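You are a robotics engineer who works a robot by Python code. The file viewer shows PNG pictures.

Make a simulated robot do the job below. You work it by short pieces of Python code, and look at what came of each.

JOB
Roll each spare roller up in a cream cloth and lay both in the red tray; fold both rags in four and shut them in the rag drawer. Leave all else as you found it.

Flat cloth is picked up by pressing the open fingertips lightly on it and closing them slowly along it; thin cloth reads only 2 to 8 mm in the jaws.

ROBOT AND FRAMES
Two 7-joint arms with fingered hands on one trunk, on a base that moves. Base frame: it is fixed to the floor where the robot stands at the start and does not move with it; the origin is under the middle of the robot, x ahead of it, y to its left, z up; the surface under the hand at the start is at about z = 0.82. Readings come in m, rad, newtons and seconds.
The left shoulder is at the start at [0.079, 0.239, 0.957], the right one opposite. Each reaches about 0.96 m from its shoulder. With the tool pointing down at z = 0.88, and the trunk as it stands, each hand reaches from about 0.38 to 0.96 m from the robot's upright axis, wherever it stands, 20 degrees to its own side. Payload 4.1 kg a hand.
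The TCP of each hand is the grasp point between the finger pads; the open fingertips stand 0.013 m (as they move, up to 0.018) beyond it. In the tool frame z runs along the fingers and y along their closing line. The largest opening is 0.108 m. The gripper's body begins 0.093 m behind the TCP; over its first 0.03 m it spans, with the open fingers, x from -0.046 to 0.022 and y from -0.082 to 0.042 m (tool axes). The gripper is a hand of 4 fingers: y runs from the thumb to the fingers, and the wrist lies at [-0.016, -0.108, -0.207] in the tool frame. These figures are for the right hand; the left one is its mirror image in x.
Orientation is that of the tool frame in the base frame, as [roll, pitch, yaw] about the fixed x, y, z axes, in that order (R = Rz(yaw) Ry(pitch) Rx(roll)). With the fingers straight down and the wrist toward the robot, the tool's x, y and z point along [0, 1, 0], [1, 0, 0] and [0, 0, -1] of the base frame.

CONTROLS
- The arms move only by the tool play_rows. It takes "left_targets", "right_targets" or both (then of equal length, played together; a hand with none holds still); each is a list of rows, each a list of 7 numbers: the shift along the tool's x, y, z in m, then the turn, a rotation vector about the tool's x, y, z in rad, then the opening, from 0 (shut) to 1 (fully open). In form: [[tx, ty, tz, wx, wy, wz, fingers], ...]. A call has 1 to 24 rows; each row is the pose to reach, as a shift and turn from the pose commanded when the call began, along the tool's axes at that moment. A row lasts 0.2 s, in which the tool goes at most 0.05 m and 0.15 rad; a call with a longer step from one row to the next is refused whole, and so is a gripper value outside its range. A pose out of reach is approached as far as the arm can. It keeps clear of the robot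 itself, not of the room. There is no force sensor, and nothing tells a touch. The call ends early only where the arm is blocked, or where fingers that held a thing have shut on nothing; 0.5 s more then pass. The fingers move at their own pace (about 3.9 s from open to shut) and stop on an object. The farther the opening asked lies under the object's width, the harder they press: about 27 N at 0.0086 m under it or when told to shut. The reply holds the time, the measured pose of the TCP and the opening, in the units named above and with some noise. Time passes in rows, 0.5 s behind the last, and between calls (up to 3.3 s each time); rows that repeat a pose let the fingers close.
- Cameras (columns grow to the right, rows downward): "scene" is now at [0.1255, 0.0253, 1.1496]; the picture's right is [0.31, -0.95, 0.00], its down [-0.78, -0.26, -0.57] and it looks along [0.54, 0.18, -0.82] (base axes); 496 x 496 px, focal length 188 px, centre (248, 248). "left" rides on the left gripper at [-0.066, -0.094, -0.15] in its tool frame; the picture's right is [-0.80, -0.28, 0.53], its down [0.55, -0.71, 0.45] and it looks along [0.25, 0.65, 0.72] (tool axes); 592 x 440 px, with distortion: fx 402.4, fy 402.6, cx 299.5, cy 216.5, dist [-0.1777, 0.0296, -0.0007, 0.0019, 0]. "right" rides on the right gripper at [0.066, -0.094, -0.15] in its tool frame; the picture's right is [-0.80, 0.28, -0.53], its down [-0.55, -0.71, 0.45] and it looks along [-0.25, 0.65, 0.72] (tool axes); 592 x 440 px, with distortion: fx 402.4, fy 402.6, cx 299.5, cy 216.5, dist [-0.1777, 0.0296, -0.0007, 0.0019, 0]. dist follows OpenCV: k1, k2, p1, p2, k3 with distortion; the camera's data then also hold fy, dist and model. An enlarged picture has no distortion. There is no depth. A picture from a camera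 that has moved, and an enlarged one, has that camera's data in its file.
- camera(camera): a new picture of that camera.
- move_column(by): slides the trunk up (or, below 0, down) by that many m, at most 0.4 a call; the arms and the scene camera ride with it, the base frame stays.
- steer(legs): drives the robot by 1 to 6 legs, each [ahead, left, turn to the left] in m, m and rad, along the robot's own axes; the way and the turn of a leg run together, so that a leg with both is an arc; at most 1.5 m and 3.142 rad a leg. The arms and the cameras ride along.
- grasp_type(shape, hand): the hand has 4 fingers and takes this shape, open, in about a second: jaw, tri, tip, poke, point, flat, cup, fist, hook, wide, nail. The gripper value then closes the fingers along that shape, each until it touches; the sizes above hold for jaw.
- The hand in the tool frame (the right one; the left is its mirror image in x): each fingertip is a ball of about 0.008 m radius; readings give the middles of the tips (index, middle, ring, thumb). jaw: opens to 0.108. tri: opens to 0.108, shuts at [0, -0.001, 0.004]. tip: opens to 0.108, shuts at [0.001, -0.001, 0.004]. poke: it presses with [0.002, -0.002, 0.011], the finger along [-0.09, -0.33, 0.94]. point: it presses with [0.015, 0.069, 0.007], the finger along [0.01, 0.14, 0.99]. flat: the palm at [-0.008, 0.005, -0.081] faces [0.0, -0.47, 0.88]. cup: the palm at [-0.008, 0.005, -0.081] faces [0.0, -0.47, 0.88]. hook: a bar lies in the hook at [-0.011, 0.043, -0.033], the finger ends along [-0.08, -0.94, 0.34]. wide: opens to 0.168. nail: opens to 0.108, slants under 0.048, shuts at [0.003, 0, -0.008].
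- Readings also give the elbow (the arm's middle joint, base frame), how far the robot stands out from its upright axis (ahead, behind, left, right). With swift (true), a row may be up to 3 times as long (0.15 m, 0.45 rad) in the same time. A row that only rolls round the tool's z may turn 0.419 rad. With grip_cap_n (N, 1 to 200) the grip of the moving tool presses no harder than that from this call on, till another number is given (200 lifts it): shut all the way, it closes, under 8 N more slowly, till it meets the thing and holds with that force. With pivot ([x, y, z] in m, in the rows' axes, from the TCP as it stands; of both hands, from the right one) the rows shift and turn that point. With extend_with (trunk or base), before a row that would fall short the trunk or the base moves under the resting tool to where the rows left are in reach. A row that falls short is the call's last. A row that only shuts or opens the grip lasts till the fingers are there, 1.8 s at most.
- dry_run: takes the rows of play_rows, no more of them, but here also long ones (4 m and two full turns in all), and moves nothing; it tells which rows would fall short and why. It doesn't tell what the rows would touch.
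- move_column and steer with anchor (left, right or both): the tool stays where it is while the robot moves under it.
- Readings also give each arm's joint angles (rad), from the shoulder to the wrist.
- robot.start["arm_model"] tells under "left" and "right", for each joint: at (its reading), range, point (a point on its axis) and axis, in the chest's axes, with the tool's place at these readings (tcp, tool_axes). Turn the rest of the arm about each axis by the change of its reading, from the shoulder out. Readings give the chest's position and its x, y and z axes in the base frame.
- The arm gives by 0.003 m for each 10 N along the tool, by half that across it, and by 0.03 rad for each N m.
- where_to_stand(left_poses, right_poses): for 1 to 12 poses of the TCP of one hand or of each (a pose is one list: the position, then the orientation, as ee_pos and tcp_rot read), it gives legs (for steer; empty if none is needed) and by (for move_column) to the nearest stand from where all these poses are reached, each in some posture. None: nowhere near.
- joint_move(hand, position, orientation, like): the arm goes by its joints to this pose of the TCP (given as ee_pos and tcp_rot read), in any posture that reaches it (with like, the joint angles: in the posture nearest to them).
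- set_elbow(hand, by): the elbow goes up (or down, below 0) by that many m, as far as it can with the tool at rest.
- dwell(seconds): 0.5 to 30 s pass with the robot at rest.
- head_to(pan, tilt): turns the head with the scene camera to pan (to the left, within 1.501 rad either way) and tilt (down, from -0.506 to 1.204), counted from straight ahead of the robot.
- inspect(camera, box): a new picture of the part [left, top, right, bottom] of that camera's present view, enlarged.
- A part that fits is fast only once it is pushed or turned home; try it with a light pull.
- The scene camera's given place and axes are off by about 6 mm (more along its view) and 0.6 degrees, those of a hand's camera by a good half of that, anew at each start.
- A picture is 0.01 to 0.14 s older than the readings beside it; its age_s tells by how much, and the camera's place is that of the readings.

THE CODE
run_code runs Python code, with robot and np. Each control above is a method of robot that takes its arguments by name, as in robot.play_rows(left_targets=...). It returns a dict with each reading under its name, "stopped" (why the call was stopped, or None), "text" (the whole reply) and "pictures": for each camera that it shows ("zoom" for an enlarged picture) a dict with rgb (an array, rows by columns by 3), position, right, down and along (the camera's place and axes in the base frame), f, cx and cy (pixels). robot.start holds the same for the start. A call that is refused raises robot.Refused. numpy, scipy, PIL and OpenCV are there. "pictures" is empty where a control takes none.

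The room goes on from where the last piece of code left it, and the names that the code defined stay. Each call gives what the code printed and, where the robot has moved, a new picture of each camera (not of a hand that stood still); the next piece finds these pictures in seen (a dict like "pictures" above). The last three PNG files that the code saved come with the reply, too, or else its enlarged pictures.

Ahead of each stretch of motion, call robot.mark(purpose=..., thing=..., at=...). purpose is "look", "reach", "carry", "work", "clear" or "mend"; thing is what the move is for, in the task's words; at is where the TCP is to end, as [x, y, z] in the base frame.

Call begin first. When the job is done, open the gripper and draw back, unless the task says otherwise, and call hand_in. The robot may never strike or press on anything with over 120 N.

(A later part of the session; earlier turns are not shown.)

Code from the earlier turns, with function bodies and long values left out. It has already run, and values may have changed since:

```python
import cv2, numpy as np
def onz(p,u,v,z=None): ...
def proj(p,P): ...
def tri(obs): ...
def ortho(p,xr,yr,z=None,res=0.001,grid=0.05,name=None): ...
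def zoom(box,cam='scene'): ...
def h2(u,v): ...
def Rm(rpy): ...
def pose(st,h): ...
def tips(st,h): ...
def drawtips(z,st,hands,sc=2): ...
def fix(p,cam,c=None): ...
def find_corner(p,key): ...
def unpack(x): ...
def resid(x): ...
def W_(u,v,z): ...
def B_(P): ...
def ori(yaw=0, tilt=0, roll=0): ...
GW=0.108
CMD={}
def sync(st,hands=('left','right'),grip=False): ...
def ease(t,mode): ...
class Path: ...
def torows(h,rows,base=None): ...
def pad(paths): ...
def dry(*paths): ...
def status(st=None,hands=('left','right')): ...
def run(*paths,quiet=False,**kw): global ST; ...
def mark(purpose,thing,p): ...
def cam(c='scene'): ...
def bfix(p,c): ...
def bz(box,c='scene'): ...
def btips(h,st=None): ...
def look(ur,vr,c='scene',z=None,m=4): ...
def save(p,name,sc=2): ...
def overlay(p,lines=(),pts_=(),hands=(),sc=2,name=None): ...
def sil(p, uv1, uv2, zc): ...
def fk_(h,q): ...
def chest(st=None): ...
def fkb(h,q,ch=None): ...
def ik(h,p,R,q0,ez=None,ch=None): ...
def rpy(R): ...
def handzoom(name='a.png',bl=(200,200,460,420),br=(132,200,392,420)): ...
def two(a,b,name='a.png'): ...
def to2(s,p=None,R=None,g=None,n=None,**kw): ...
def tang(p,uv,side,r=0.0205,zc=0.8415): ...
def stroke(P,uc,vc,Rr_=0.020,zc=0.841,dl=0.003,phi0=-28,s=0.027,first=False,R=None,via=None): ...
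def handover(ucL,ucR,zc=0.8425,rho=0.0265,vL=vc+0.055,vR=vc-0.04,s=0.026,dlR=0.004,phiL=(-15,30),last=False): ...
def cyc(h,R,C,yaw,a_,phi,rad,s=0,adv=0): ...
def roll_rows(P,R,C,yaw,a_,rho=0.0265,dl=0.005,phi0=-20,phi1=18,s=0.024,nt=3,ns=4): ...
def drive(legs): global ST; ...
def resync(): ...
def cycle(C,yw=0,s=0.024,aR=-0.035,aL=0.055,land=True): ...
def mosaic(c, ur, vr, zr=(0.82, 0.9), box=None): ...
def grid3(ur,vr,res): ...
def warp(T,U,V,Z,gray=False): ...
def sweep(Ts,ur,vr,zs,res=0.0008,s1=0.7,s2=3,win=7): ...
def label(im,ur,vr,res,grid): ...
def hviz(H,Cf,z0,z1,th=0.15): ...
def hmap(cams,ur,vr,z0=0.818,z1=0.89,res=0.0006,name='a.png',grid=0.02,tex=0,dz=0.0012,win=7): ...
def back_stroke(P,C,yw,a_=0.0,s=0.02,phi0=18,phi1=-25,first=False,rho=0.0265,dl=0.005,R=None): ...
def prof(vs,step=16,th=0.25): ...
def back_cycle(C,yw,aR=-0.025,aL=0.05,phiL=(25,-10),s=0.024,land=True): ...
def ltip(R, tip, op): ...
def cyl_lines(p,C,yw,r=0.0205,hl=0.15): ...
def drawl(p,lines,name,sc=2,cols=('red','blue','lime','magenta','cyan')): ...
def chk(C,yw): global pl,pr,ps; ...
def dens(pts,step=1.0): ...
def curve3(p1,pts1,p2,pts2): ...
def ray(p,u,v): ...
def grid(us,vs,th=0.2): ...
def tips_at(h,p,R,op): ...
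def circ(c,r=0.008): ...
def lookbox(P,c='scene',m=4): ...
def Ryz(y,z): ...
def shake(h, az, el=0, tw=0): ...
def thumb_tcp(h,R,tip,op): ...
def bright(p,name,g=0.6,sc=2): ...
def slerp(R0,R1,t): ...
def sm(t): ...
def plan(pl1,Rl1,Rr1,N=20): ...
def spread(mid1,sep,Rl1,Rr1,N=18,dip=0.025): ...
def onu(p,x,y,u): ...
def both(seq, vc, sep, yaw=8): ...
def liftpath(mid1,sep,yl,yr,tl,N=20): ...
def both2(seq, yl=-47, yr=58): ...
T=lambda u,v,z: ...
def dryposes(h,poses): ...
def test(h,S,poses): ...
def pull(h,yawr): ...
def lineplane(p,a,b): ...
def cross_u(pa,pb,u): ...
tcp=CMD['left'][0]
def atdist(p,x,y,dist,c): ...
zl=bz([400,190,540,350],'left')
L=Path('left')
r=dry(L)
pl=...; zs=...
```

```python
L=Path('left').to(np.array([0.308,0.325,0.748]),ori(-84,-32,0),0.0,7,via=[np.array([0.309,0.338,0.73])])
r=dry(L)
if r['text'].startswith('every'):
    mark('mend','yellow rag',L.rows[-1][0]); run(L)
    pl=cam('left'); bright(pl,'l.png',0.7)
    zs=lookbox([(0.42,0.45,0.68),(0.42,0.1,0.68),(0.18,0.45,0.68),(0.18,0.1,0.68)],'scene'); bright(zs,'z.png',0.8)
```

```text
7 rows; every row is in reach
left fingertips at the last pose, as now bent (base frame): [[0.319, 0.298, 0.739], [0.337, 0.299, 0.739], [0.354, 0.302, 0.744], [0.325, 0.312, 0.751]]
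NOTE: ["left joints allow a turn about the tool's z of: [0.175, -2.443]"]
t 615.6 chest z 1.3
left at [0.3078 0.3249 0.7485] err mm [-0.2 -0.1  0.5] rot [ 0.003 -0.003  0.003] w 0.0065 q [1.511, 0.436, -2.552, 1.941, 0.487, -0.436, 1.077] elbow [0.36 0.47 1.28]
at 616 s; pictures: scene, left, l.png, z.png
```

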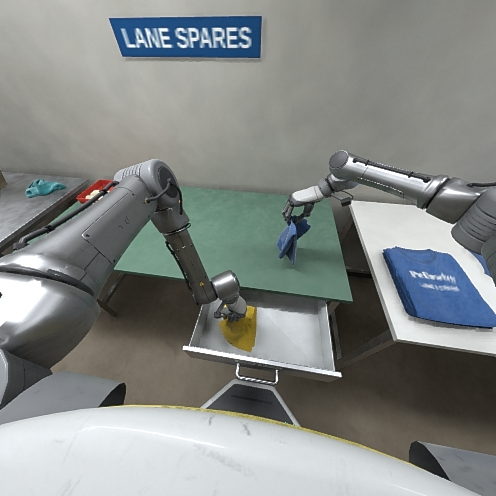

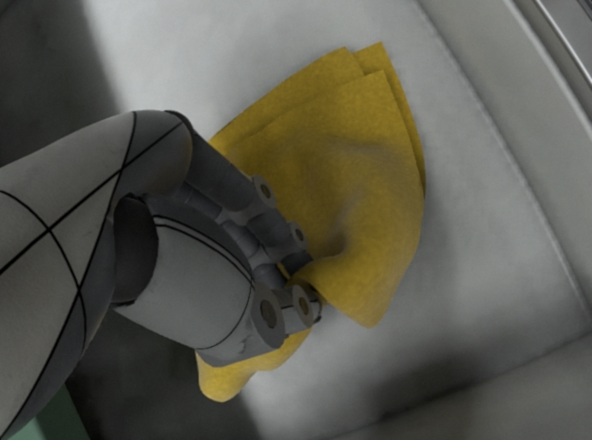

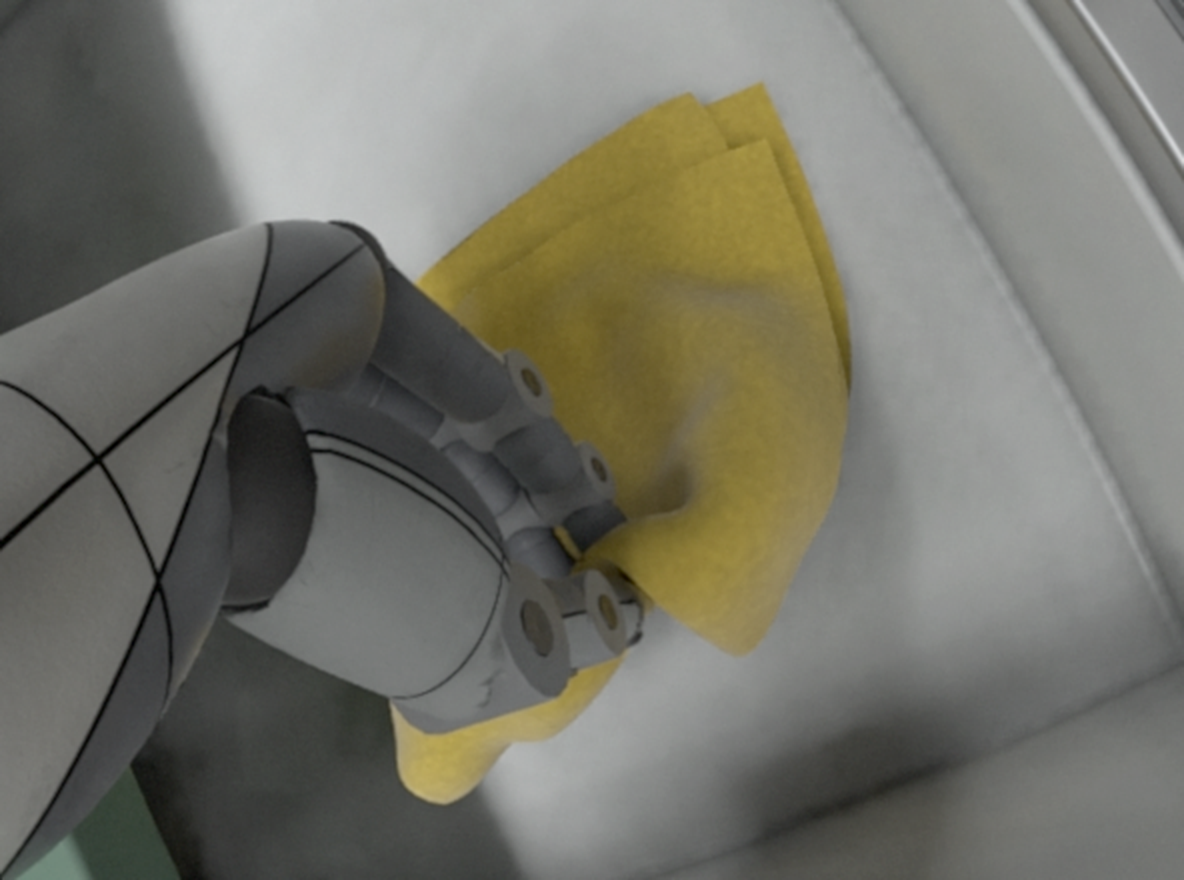

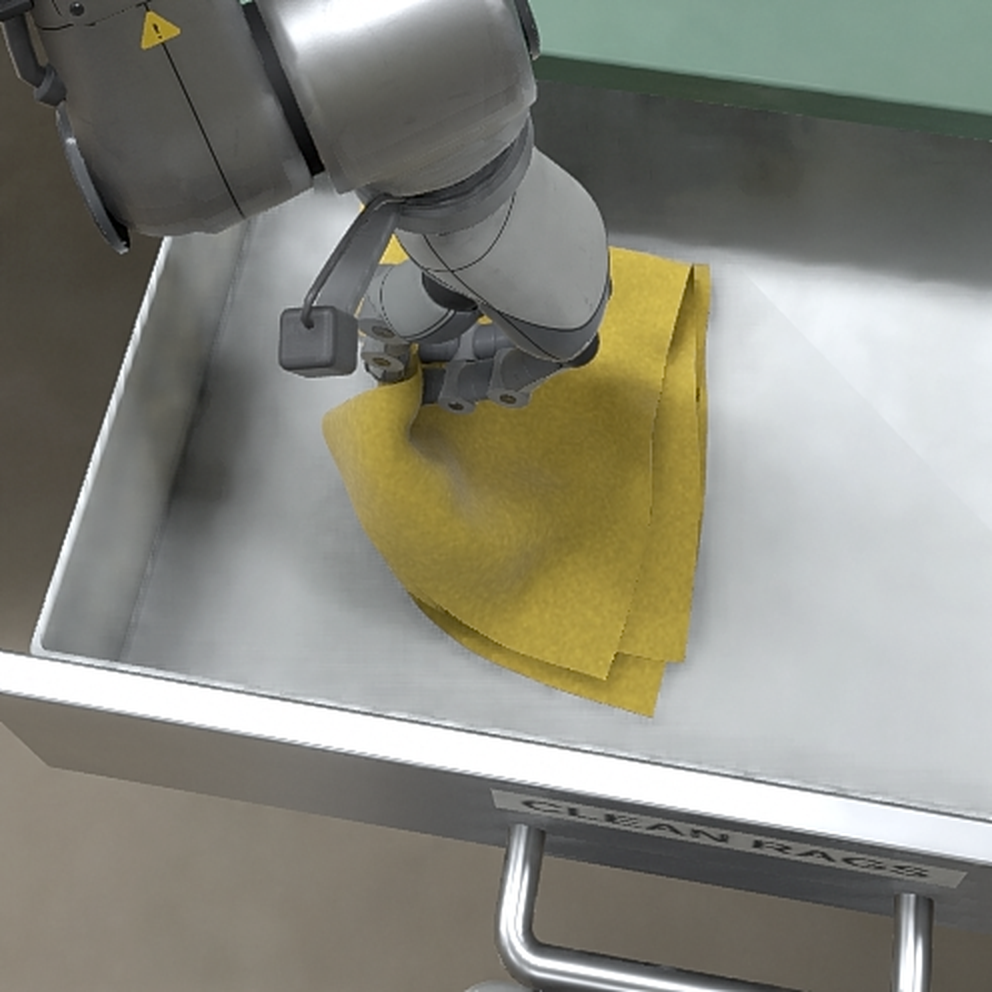

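```python
print('knee',tri([(zs,*h2(324,418)),(pl,*h2(742,654))]))
print('side',tri([(zs,*h2(410,592)),(pl,*h2(849,398))]))
zl=bz([300,170,470,350],'left'); bright(zl,'l.png',0.5)
zs2=lookbox([(0.32,0.39,0.70),(0.32,0.26,0.70),(0.21,0.39,0.70),(0.21,0.26,0.70)],'scene'); bright(zs2,'z.png',0.55)
pr=cam('right'); zr=bz([0,0,160,240],'right'); bright(zr,'r.png',0.6)
```

```text
knee (array([0.2862, 0.3555, 0.732 ]), [0.0006432269081594004, 0.0006432269081593406])
side (array([0.2356, 0.3108, 0.698 ]), [0.00041330028022628685, 0.0004133002802262236])
at 616 s; pictures: l.png, z.png, r.png
```

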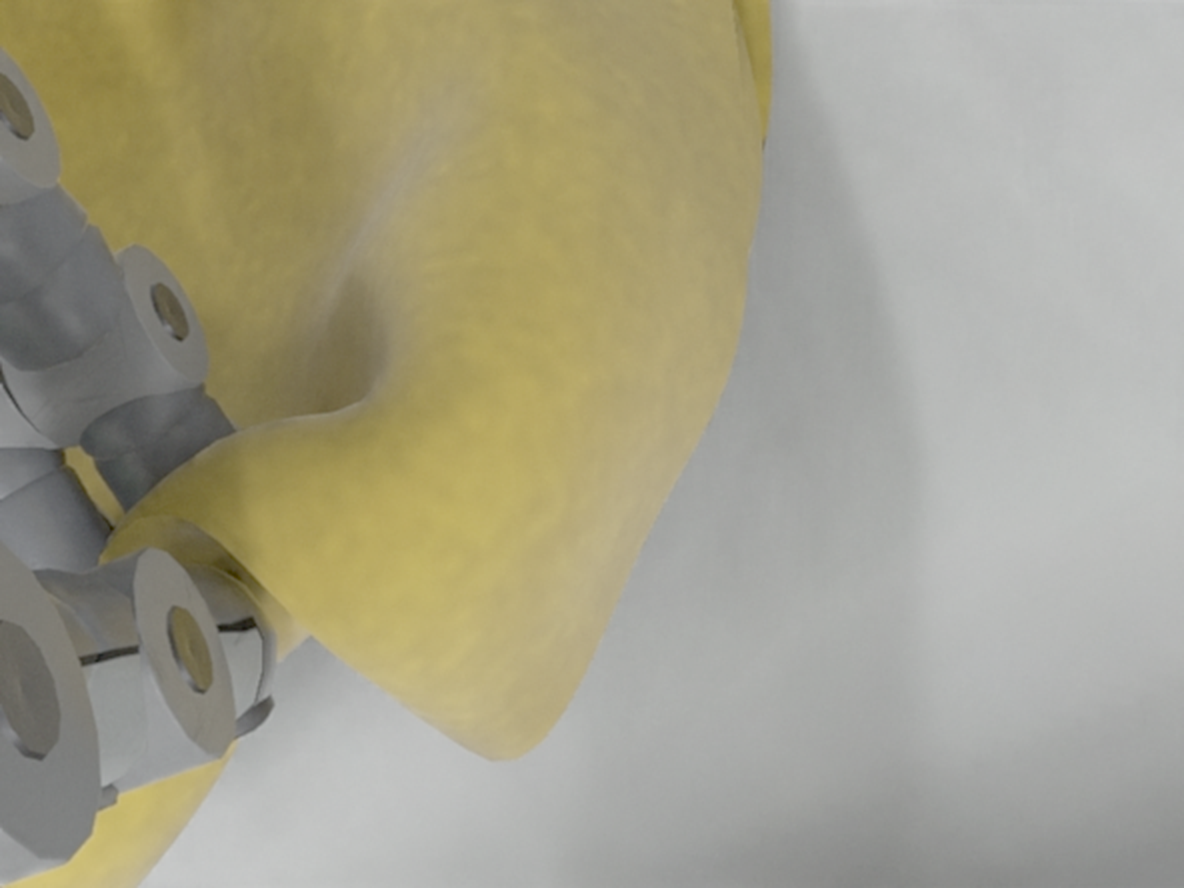

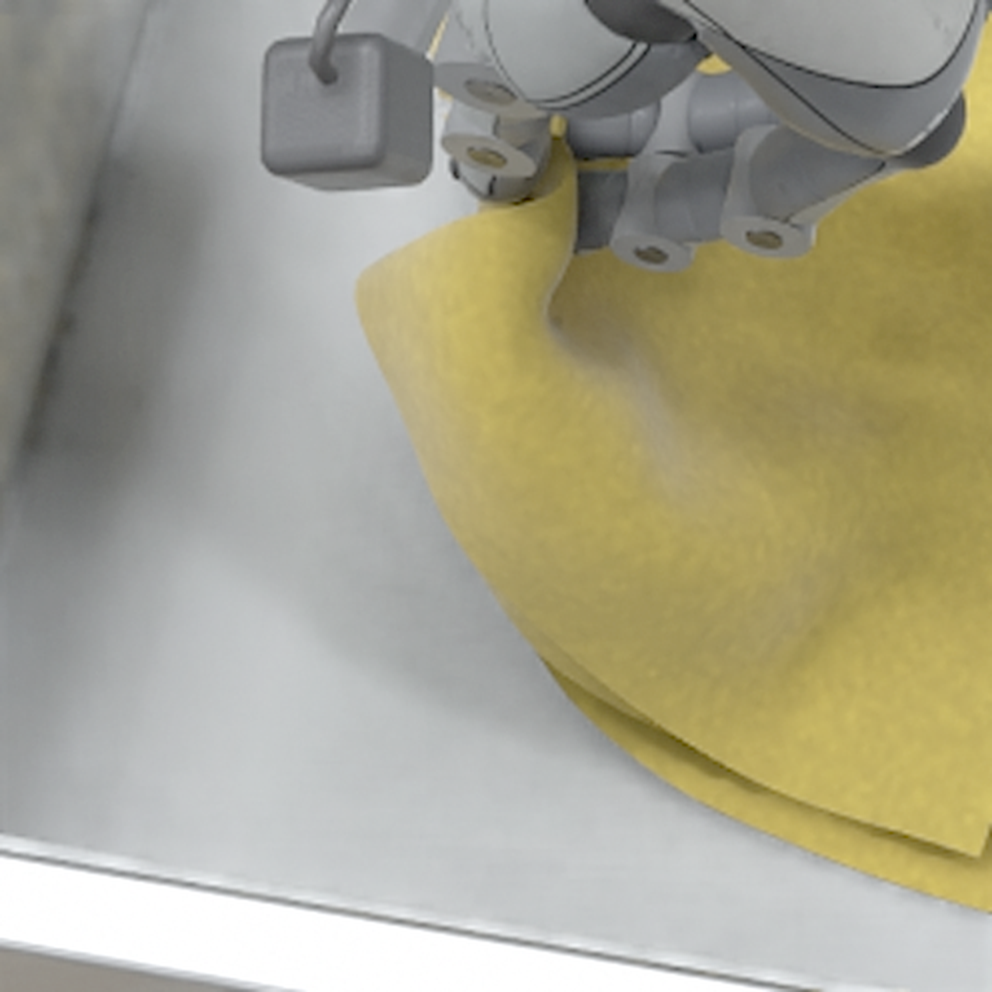

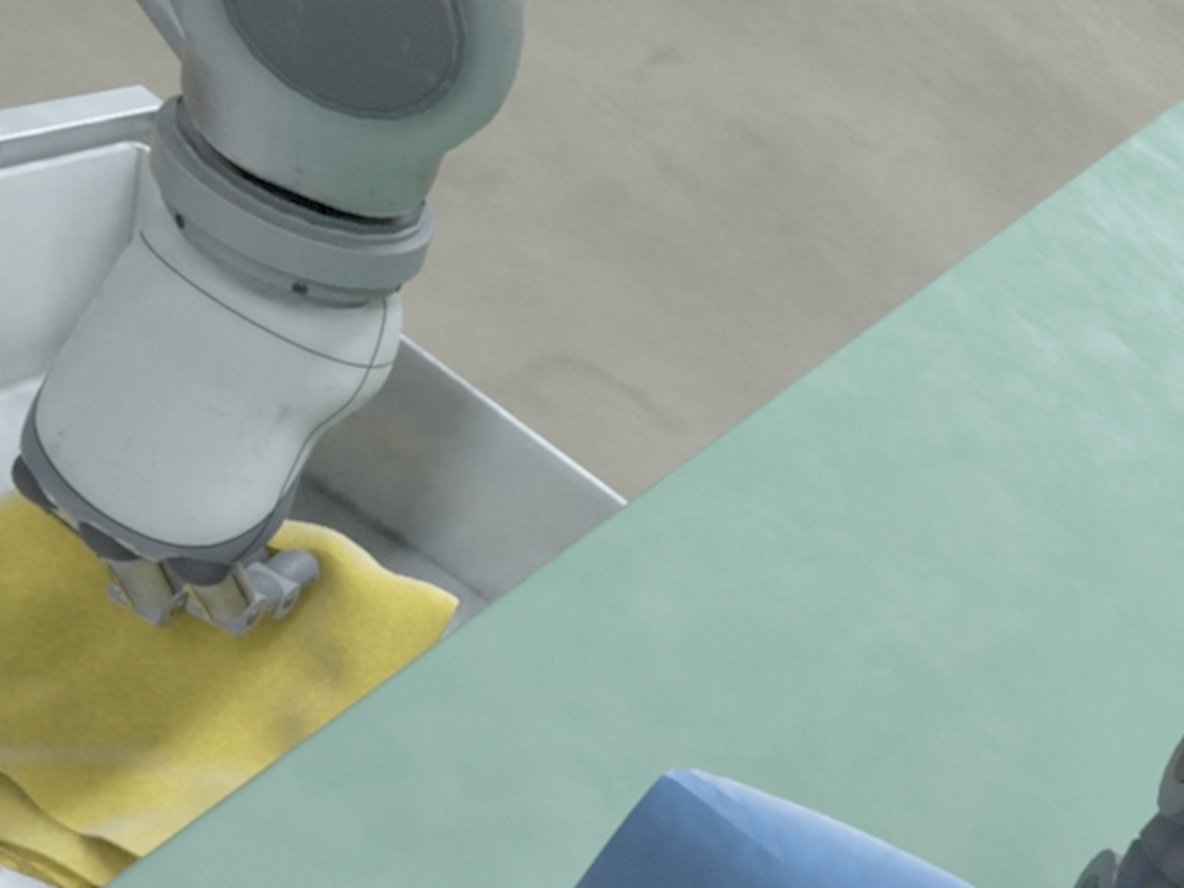

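```python
L=Path('left').to(np.array([0.314,0.312,0.772]),ori(-58,-12,0),0.0,6)
r=dry(L)
if r['text'].startswith('every'):
    mark('mend','yellow rag',L.rows[-1][0]); run(L)
    pl=cam('left'); bright(pl,'l.png',0.7)
    zs=lookbox([(0.42,0.45,0.68),(0.42,0.1,0.68),(0.18,0.45,0.68),(0.18,0.1,0.68)],'scene'); bright(zs,'z.png',0.8)
```

```text
6 rows; every row is in reach
left fingertips at the last pose, as now bent (base frame): [[0.33, 0.28, 0.766], [0.346, 0.289, 0.766], [0.359, 0.3, 0.77], [0.327, 0.297, 0.772]]
NOTE: ["left joints allow a turn about the tool's z of: [5.585, -2.094]"]
t 618.1 chest z 1.297
left at [0.3135 0.3121 0.7725] err mm [-0.5  0.1  0.5] rot [-0.003  0.001  0.   ] w 0.0065 q [1.119, 0.864, -2.108, 2.058, 0.154, -0.62, 1.236] elbow [0.28 0.64 1.21]
at 619 s; pictures: scene, left, l.png, z.png
```

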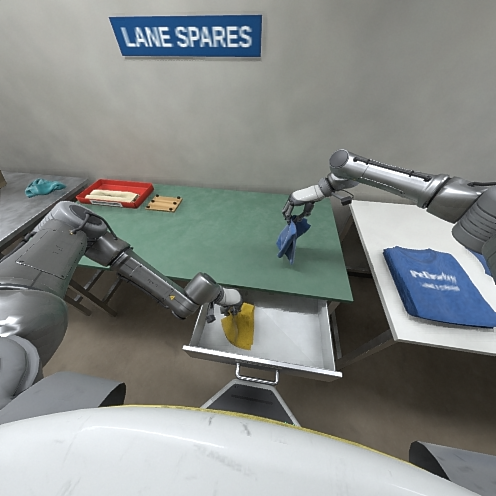

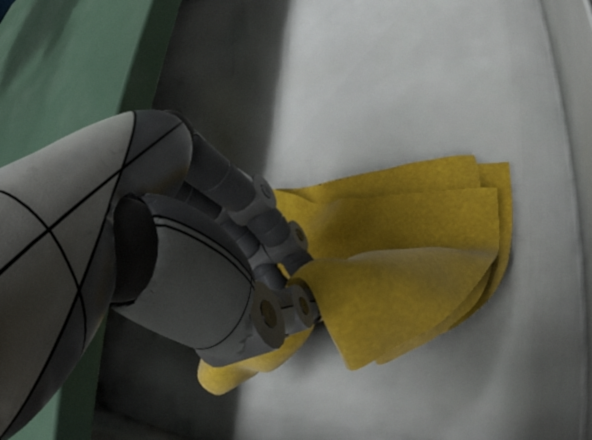

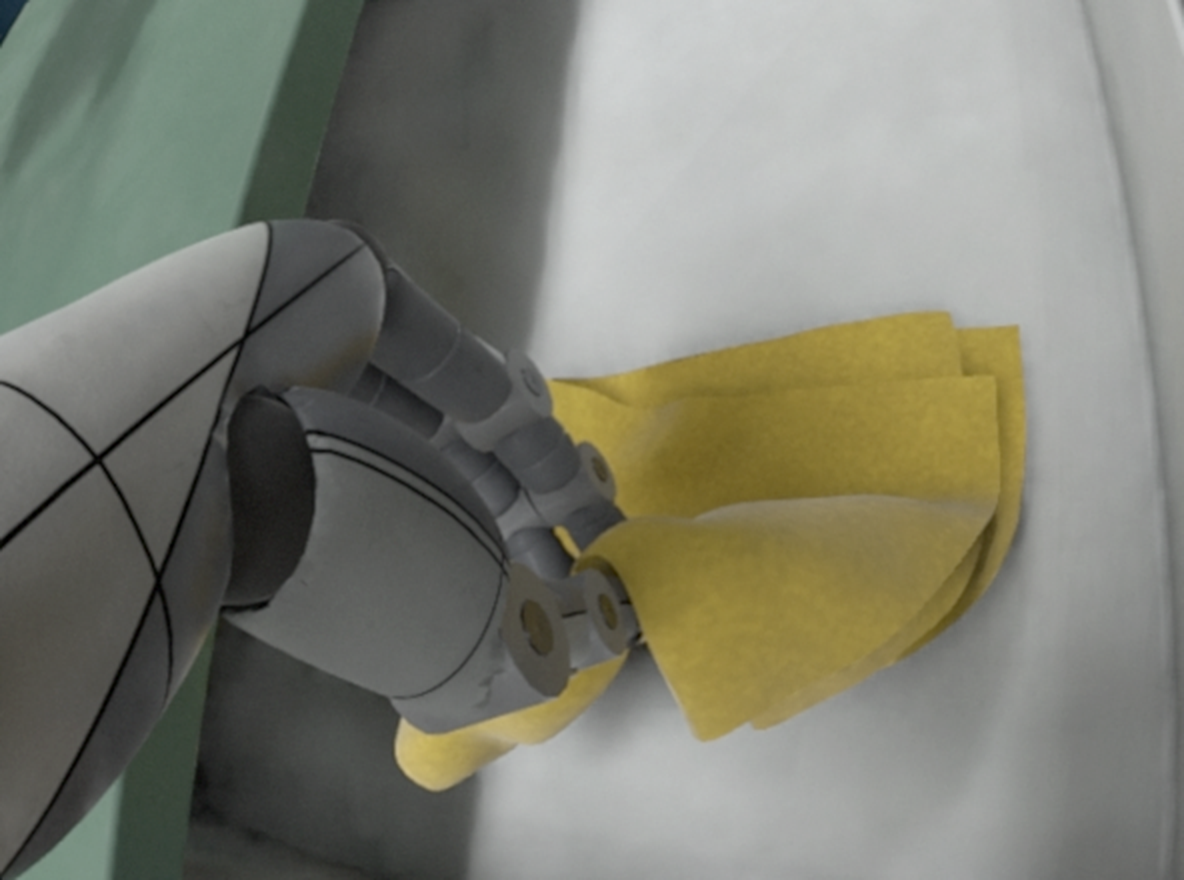

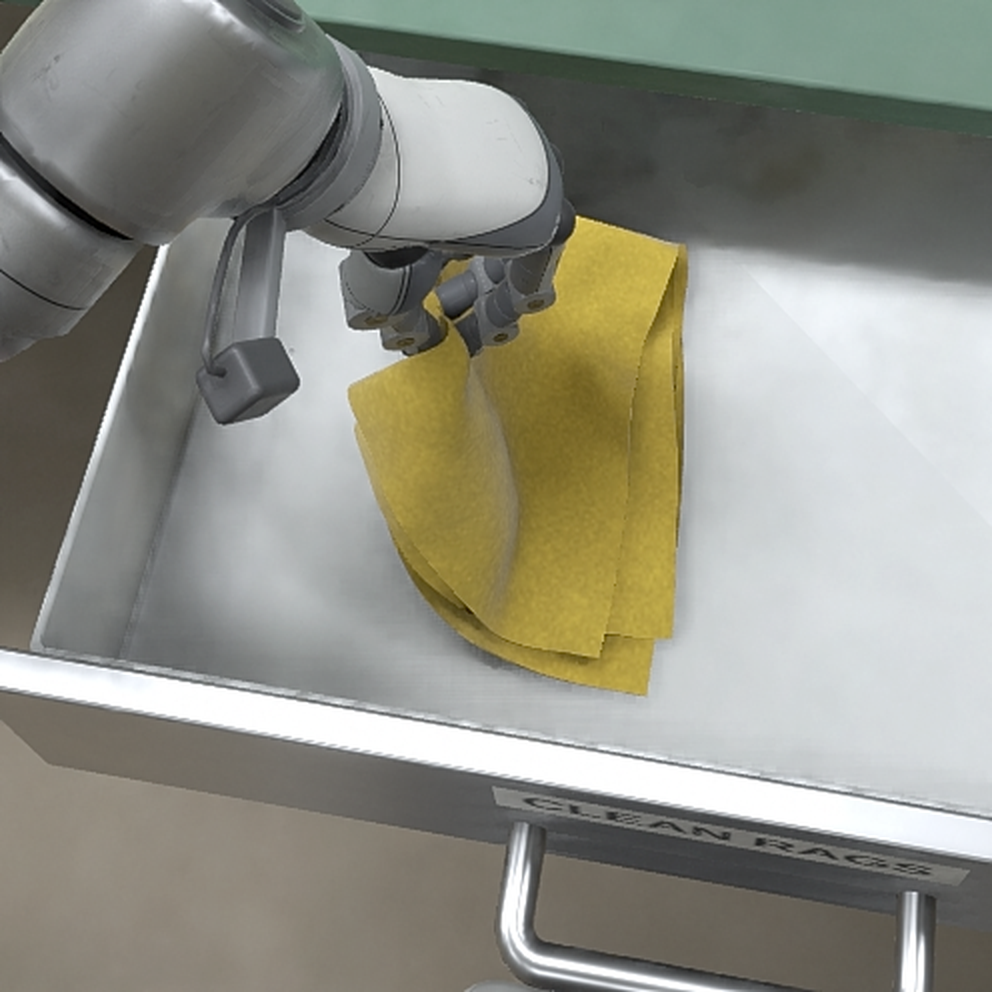

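```python
print('tip',tri([(zs,*h2(349,390)),(pl,*h2(705,741))]),'inner',tri([(zs,*h2(356,428)),(pl,*h2(757,728))]))
print([onz(zs,*h2(*q),0.68).round(3) for q in [(647,695),(671,637),(686,250),(598,657)]])
L=Path('left').to(np.array([0.318,0.336,0.738]),ori(-55,-12,0),0.0,5)
r=dry(L)
if r['text'].startswith('every'):
    mark('carry','yellow rag',L.rows[-1][0]); run(L)
    pl=cam('left'); bright(pl,'l.png',0.7)
    zs=lookbox([(0.42,0.45,0.68),(0.42,0.1,0.68),(0.18,0.45,0.68),(0.18,0.1,0.68)],'scene'); bright(zs,'z.png',0.8)
```

```text
tip (array([0.2935, 0.3451, 0.7437]), [4.958511261841135e-05, 4.9585112618536716e-05]) inner (array([0.285 , 0.3418, 0.7275]), [0.0003681590503724562, 0.00036815905037241437])
[array([0.216, 0.212, 0.68 ]), array([0.239, 0.206, 0.68 ]), array([0.401, 0.221, 0.68 ]), array([0.227, 0.233, 0.68 ])]
5 rows; every row is in reach
left fingertips at the last pose, as now bent (base frame): [[0.336, 0.304, 0.732], [0.351, 0.313, 0.732], [0.364, 0.325, 0.736], [0.333, 0.321, 0.738]]
NOTE: ["left joints allow a turn about the tool's z of: [5.76, -2.269]"]
t 620.1 chest z 1.297
left at [0.3179 0.3364 0.739 ] err mm [-0.1  0.4  1. ] rot [ 0.     0.    -0.004] w 0.0065 q [1.025, 0.881, -2.072, 1.965, 0.106, -0.574, 1.239] elbow [0.26 0.66 1.18]
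at 620 s; pictures: scene, left, l.png, z.png
```

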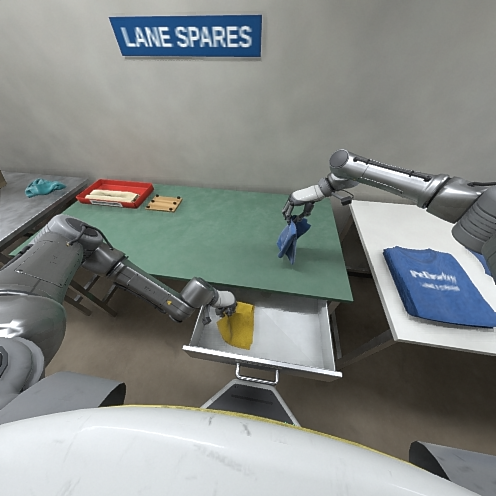

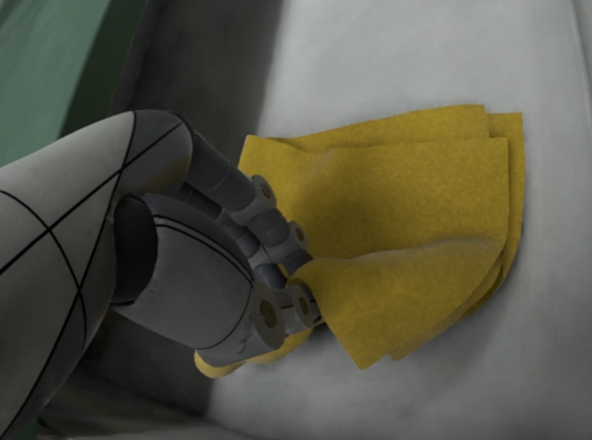

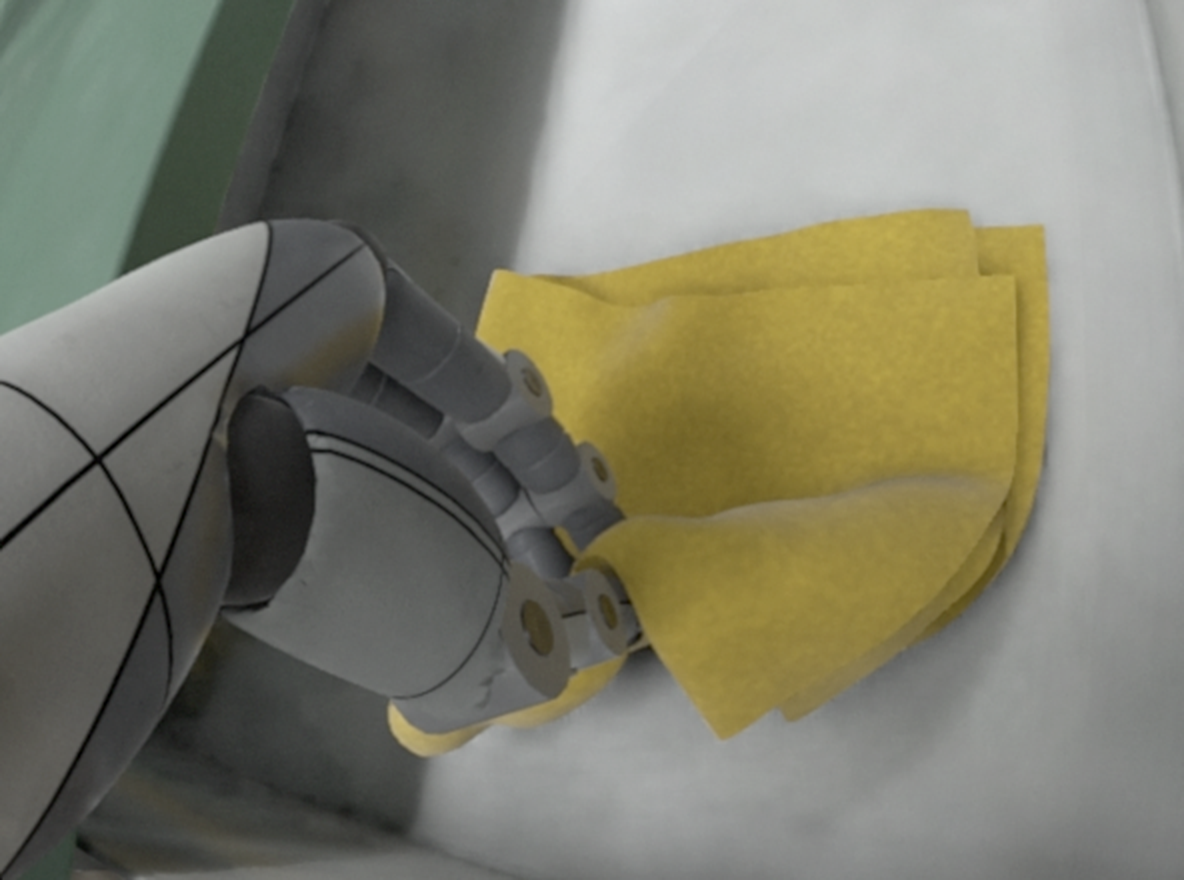

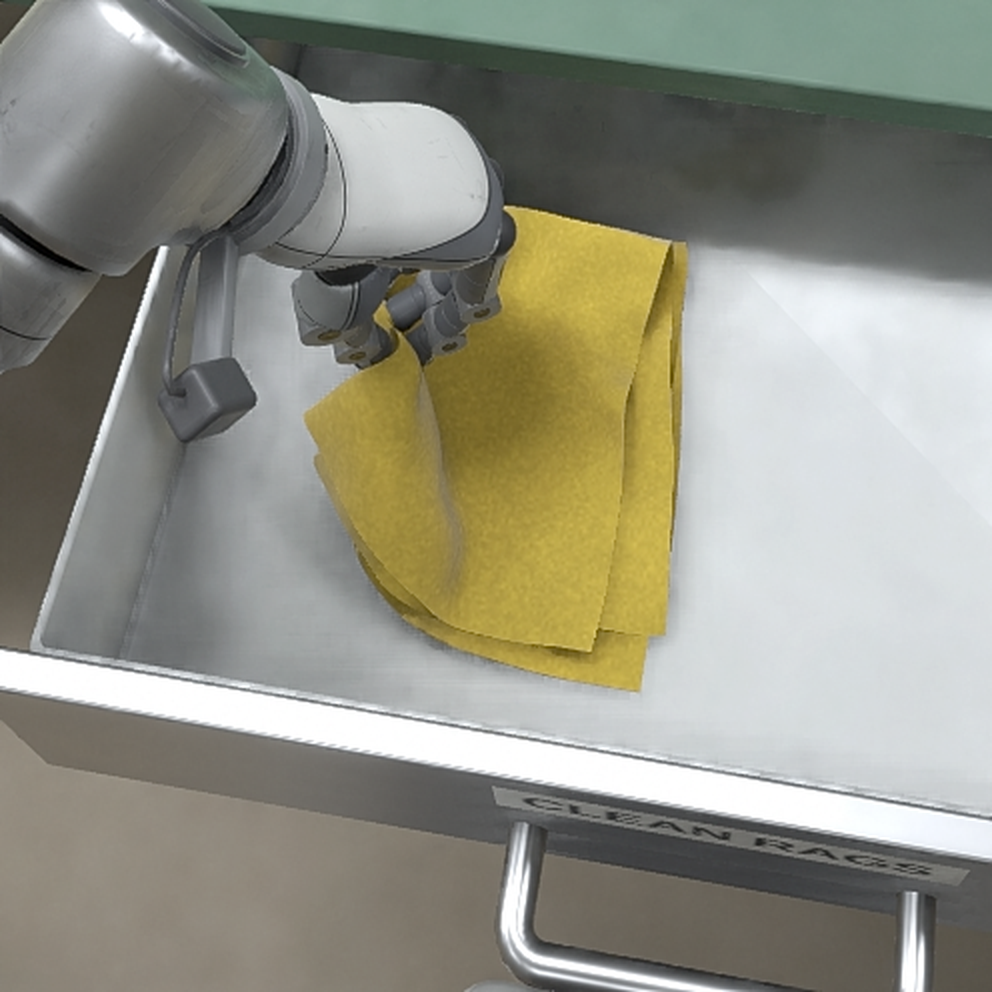

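```python
p0,R0=CMD['left'][0].copy(),CMD['left'][1].copy(); yd=-R0[:,1]*[1,1,0]
L=Path('left')
for s,dz,op in [(0.002,0,0.006),(0.004,0,0.012),(0.007,0,0.018),(0.010,0.001,0.024),(0.013,0.003,0.030),(0.016,0.008,0.035),(0.018,0.018,0.036),(0.018,0.034,0.036),(0.016,0.055,0.036),(0.014,0.075,0.036)]:
    L.add(p0+yd*s+[0,0,dz],R0,op/GW)
r=dry(L)
if r['text'].startswith('every'):
    mark('clear','yellow rag',L.rows[-1][0]); run(L)
    pl=cam('left'); bright(pl,'l.png',0.7)
    zs=lookbox([(0.42,0.45,0.68),(0.42,0.1,0.68),(0.18,0.45,0.68),(0.18,0.1,0.68)],'scene'); bright(zs,'z.png',0.8)
```

```text
10 rows; every row is in reach
left fingertips at the last pose, as now bent (base frame): [[0.329, 0.315, 0.807], [0.344, 0.325, 0.807], [0.357, 0.336, 0.811], [0.325, 0.332, 0.813]]
NOTE: ["left joints allow a turn about the tool's z of: [5.585, -1.92]"]
t 622.8 chest z 1.2975
left at [0.3095 0.3476 0.814 ] err mm [-0.7  0.4  1. ] rot [-0.002 -0.001 -0.004] w 0.035 q [1.164, 1.004, -2.121, 2.185, 0.162, -0.635, 1.229] elbow [0.26 0.68 1.25]
at 623 s; pictures: scene, left, l.png, z.png
```

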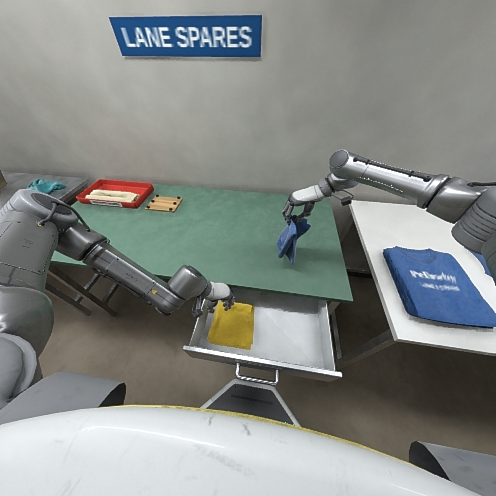

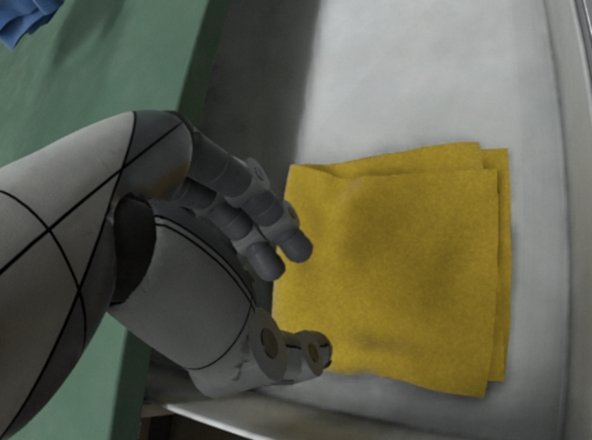

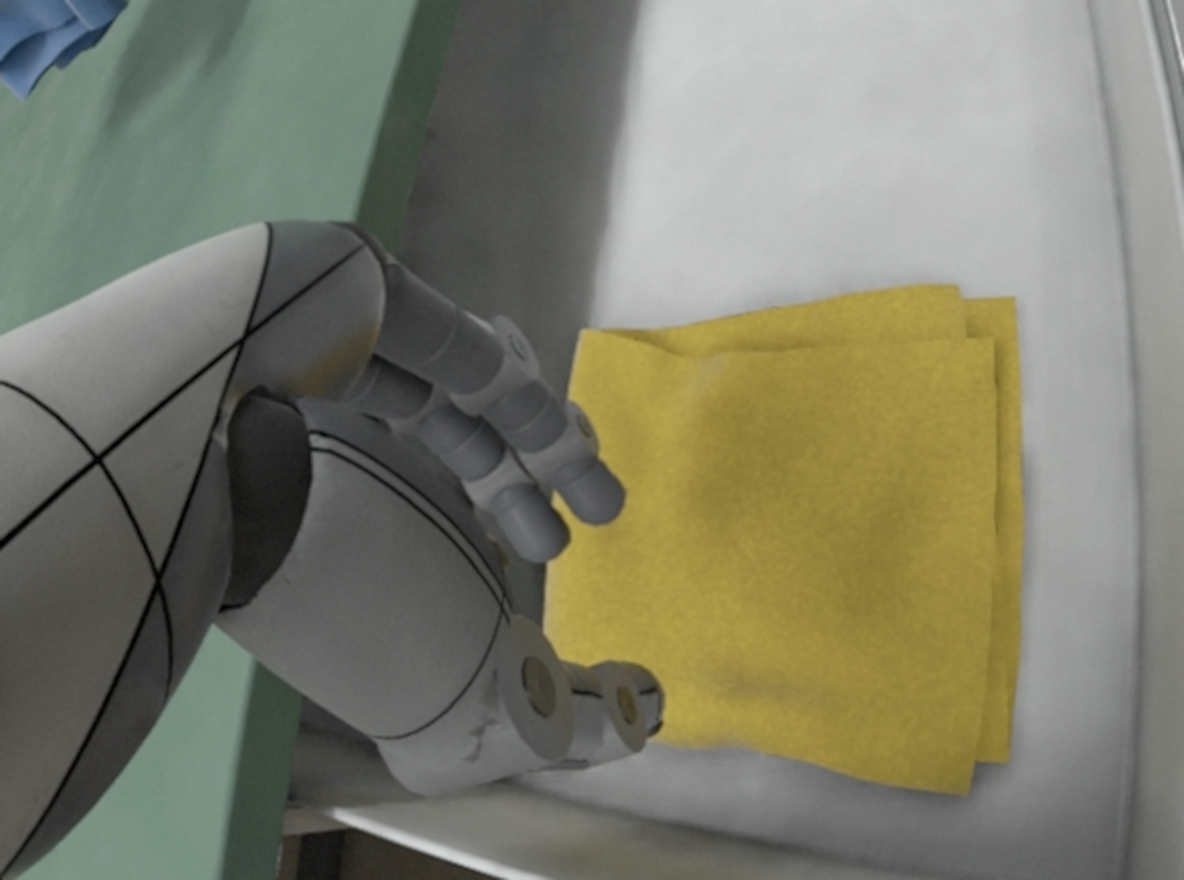

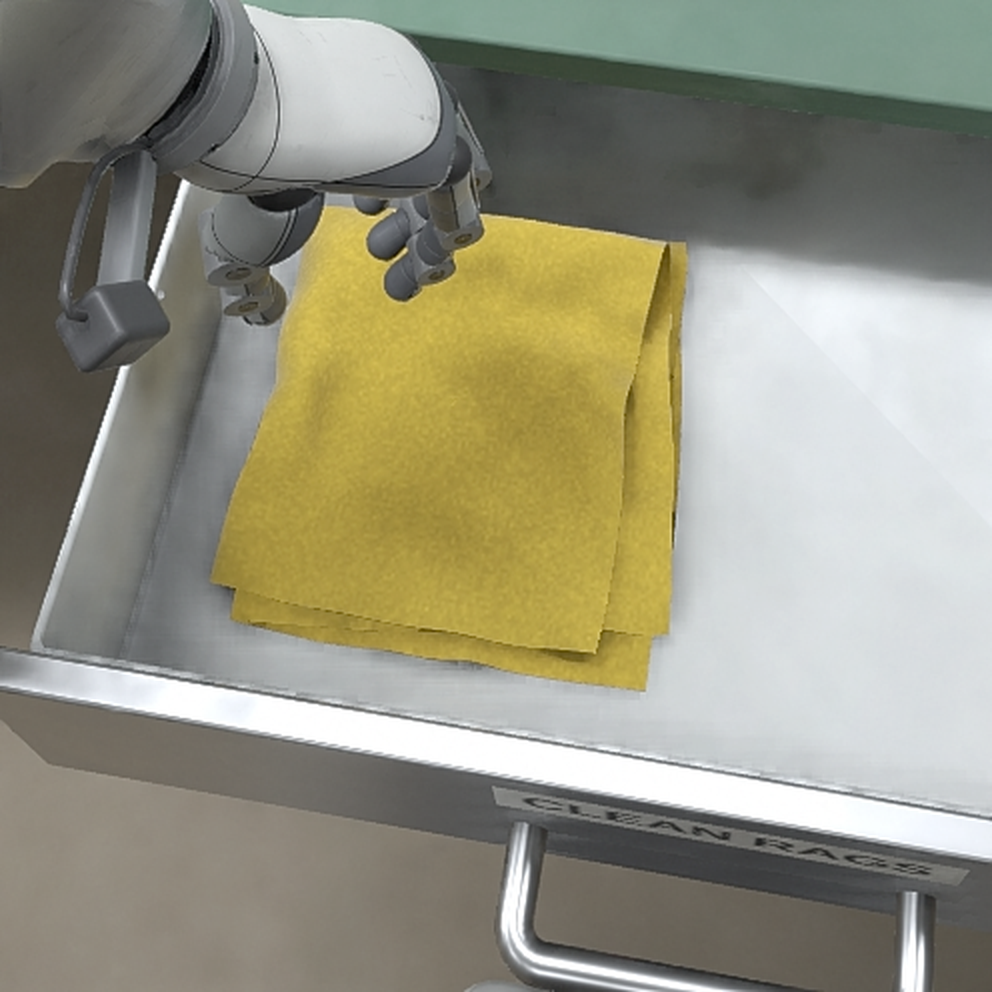

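```python
tcp=CMD['right'][0]; print(tcp)
zr=bz([40,240,340,440],'right'); bright(zr,'r.png',0.6)
zb=lookbox([tcp+[0.1,0.08,0.04],tcp+[-0.1,-0.1,0.04],tcp+[0.1,0.08,-0.2],tcp+[-0.1,-0.1,-0.2]],'scene'); bright(zb,'z.png',0.6)
zl=bz([0,0,110,90],'left'); bright(zl,'l.png',0.6)
```

```text
[0.6009 0.1059 1.0295]
at 623 s; pictures: r.png, z.png, l.png
```

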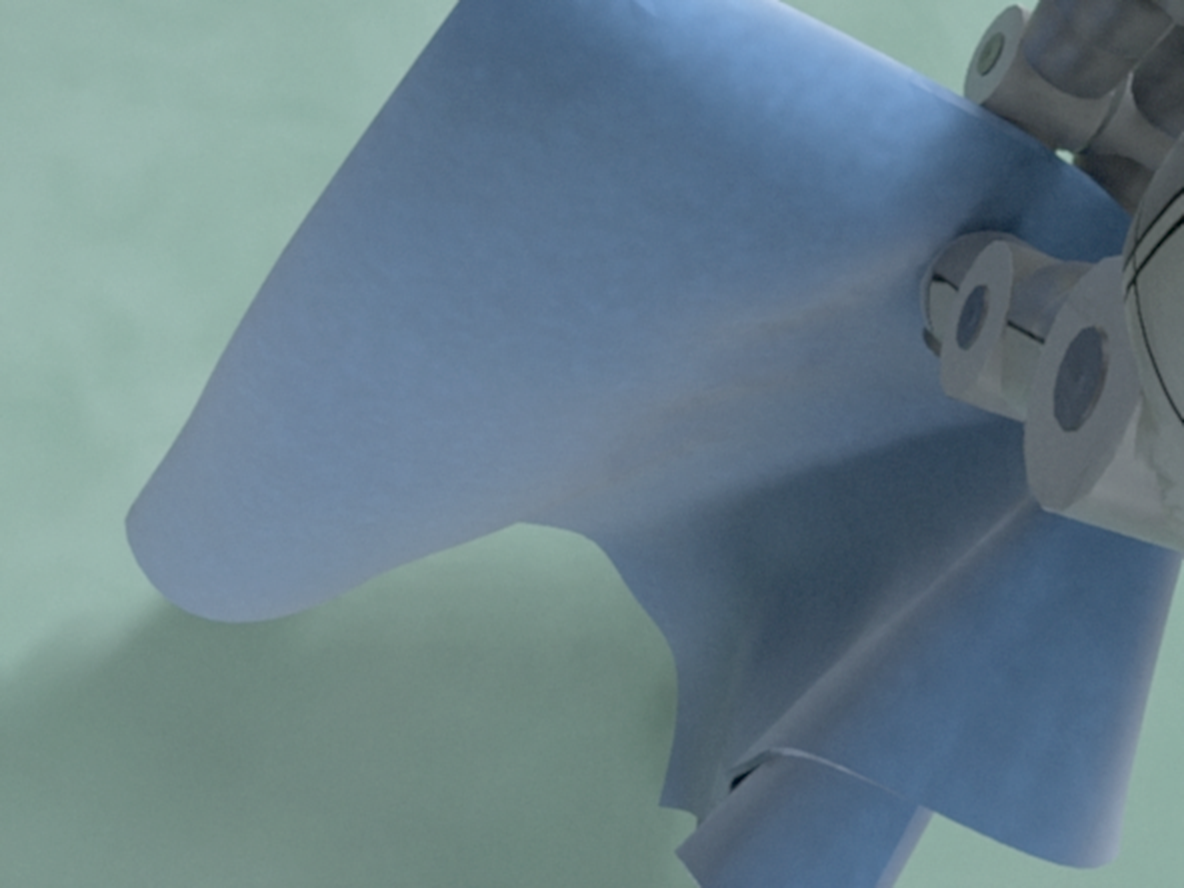

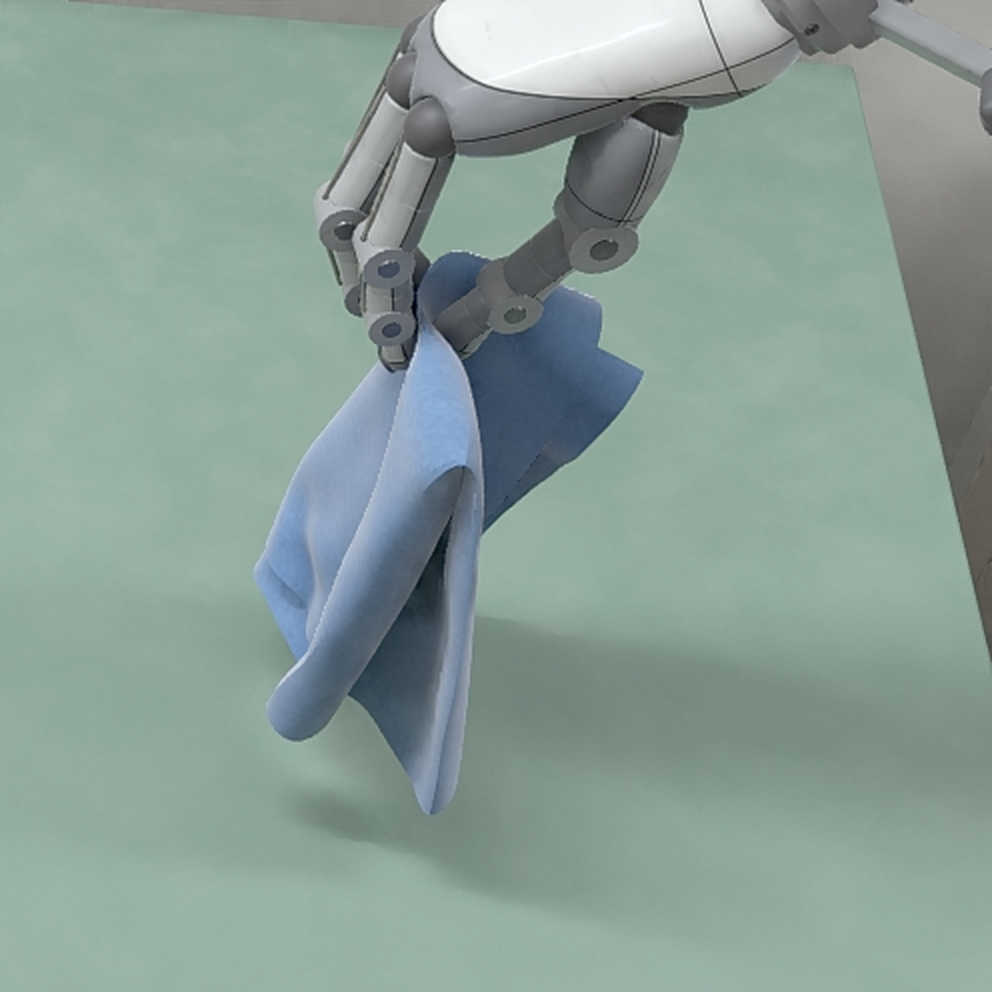

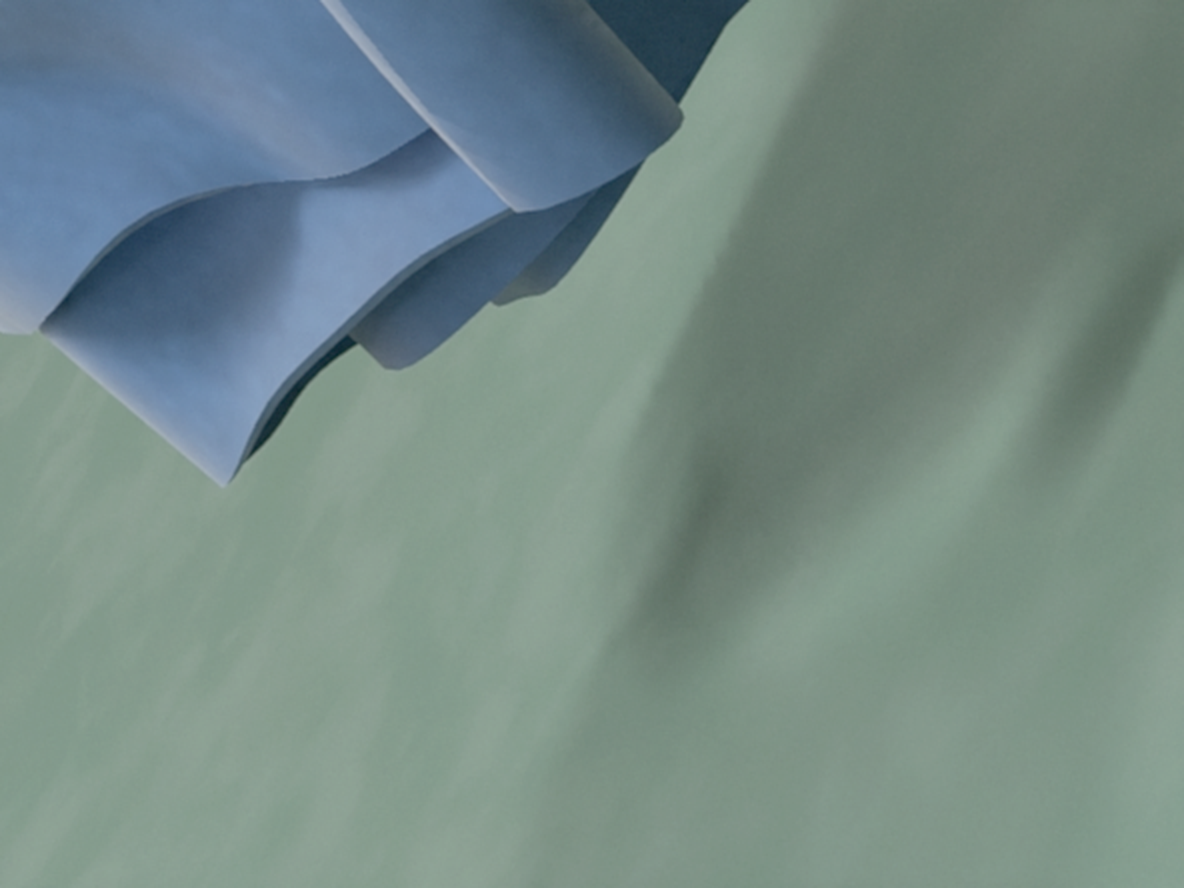

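```python
for nm,(x,y),ds in [('near tube',(130,525),(0.185,)),('hem1',(240,620),(0.18,)),('hem2',(520,523),(0.165,0.17)),('hem3',(600,545),(0.165,0.17)),('hem4',(672,660),(0.17,0.18)),('far corner',(660,804),(0.18,0.19,0.2))]:
    print(nm,[atdist(zr,x,y,d,tcp).round(3) for d in ds])
for q in [(497,304),(545,293),(392,369)]:
    X,e_=tri([(zr,*h2(660,804)),(zl,*h2(*q))]); print(q,(X-tcp).round(3),np.round(e_,4))
X,e_=tri([(zb,*h2(255,572)),(zl,*h2(226,486))]); print('inner top far corner',(X-tcp).round(3),e_)
```

```text
near tube [array([-0.077, -0.029, -0.166])]
hem1 [array([-0.051, -0.032, -0.17 ])]
hem2 [array([-0.016,  0.005, -0.164]), array([-0.015,  0.007, -0.169])]
hem3 [array([ 0.002,  0.01 , -0.165]), array([ 0.003,  0.012, -0.17 ])]
hem4 [array([ 0.028, -0.002, -0.168]), array([ 0.031,  0.002, -0.177])]
far corner [array([ 0.04 , -0.024, -0.174]), array([ 0.044, -0.022, -0.184]), array([ 0.047, -0.019, -0.194])]
(497, 304) [ 0.05  -0.014 -0.186] [0.0082 0.0082]
(545, 293) [ 0.048 -0.016 -0.188] [0.0051 0.0051]
(392, 369) [ 0.054 -0.008 -0.183] [0.0164 0.0164]
inner top far corner [ 0.031  0.048 -0.158] [0.0015331631525165154, 0.0015331631525165586]
at 623 s; pictures: none, as the robot has not moved
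```

```python
L=Path('left').to(np.array([0.27,0.45,0.90]),ori(-58,-5),0.33,7)
Rr=Path('right').to(np.array([0.313,0.21,0.876]),ori(104,6,6),0.0,16,via=[np.array([0.38,0.13,1.055]),np.array([0.30,0.205,1.03])])
for p,R,g in Rr.rows: print(p.round(3),end=' ')
print(ori(104,6,6)[:,2])
R2=Path('right'); R2.rows=list(Rr.rows)+[(np.array([0.30,0.1,0.81]),ori(106,4,3),0.0),(np.array([0.297,0.02,0.772]),ori(110,0,0),0.0),(np.array([0.297,0.005,0.738]),ori(120,-10,0),0.0)]
L2=Path('left'); L2.rows=list(L.rows); L2.cur=L.cur
r=dry(L2,R2)
```

```text
[0.586 0.108 1.031] [0.567 0.11  1.033] [0.545 0.113 1.035] [0.52  0.118 1.037] [0.492 0.124 1.038] [0.461 0.131 1.038] [0.43  0.141 1.036] [0.399 0.152 1.031] [0.37  0.165 1.021] [0.346 0.178 1.004] [0.328 0.19  0.982] [0.318 0.199 0.957] [0.313 0.204 0.932] [0.312 0.208 0.91 ] [0.312 0.209 0.891] [0.313 0.21  0.876] [-0.1262  0.0763 -0.9891]
19 rows; every row is in reach
left fingertips at the last pose, as now bent (base frame): [[0.301, 0.406, 0.894], [0.317, 0.415, 0.894], [0.333, 0.424, 0.898], [0.286, 0.457, 0.9]]
right fingertips at the last pose, as now bent (base frame): [[0.283, -0.005, 0.733], [0.3, 0.002, 0.733], [0.317, 0.006, 0.737], [0.296, -0.017, 0.74]]
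at 623 s; pictures: scene
```

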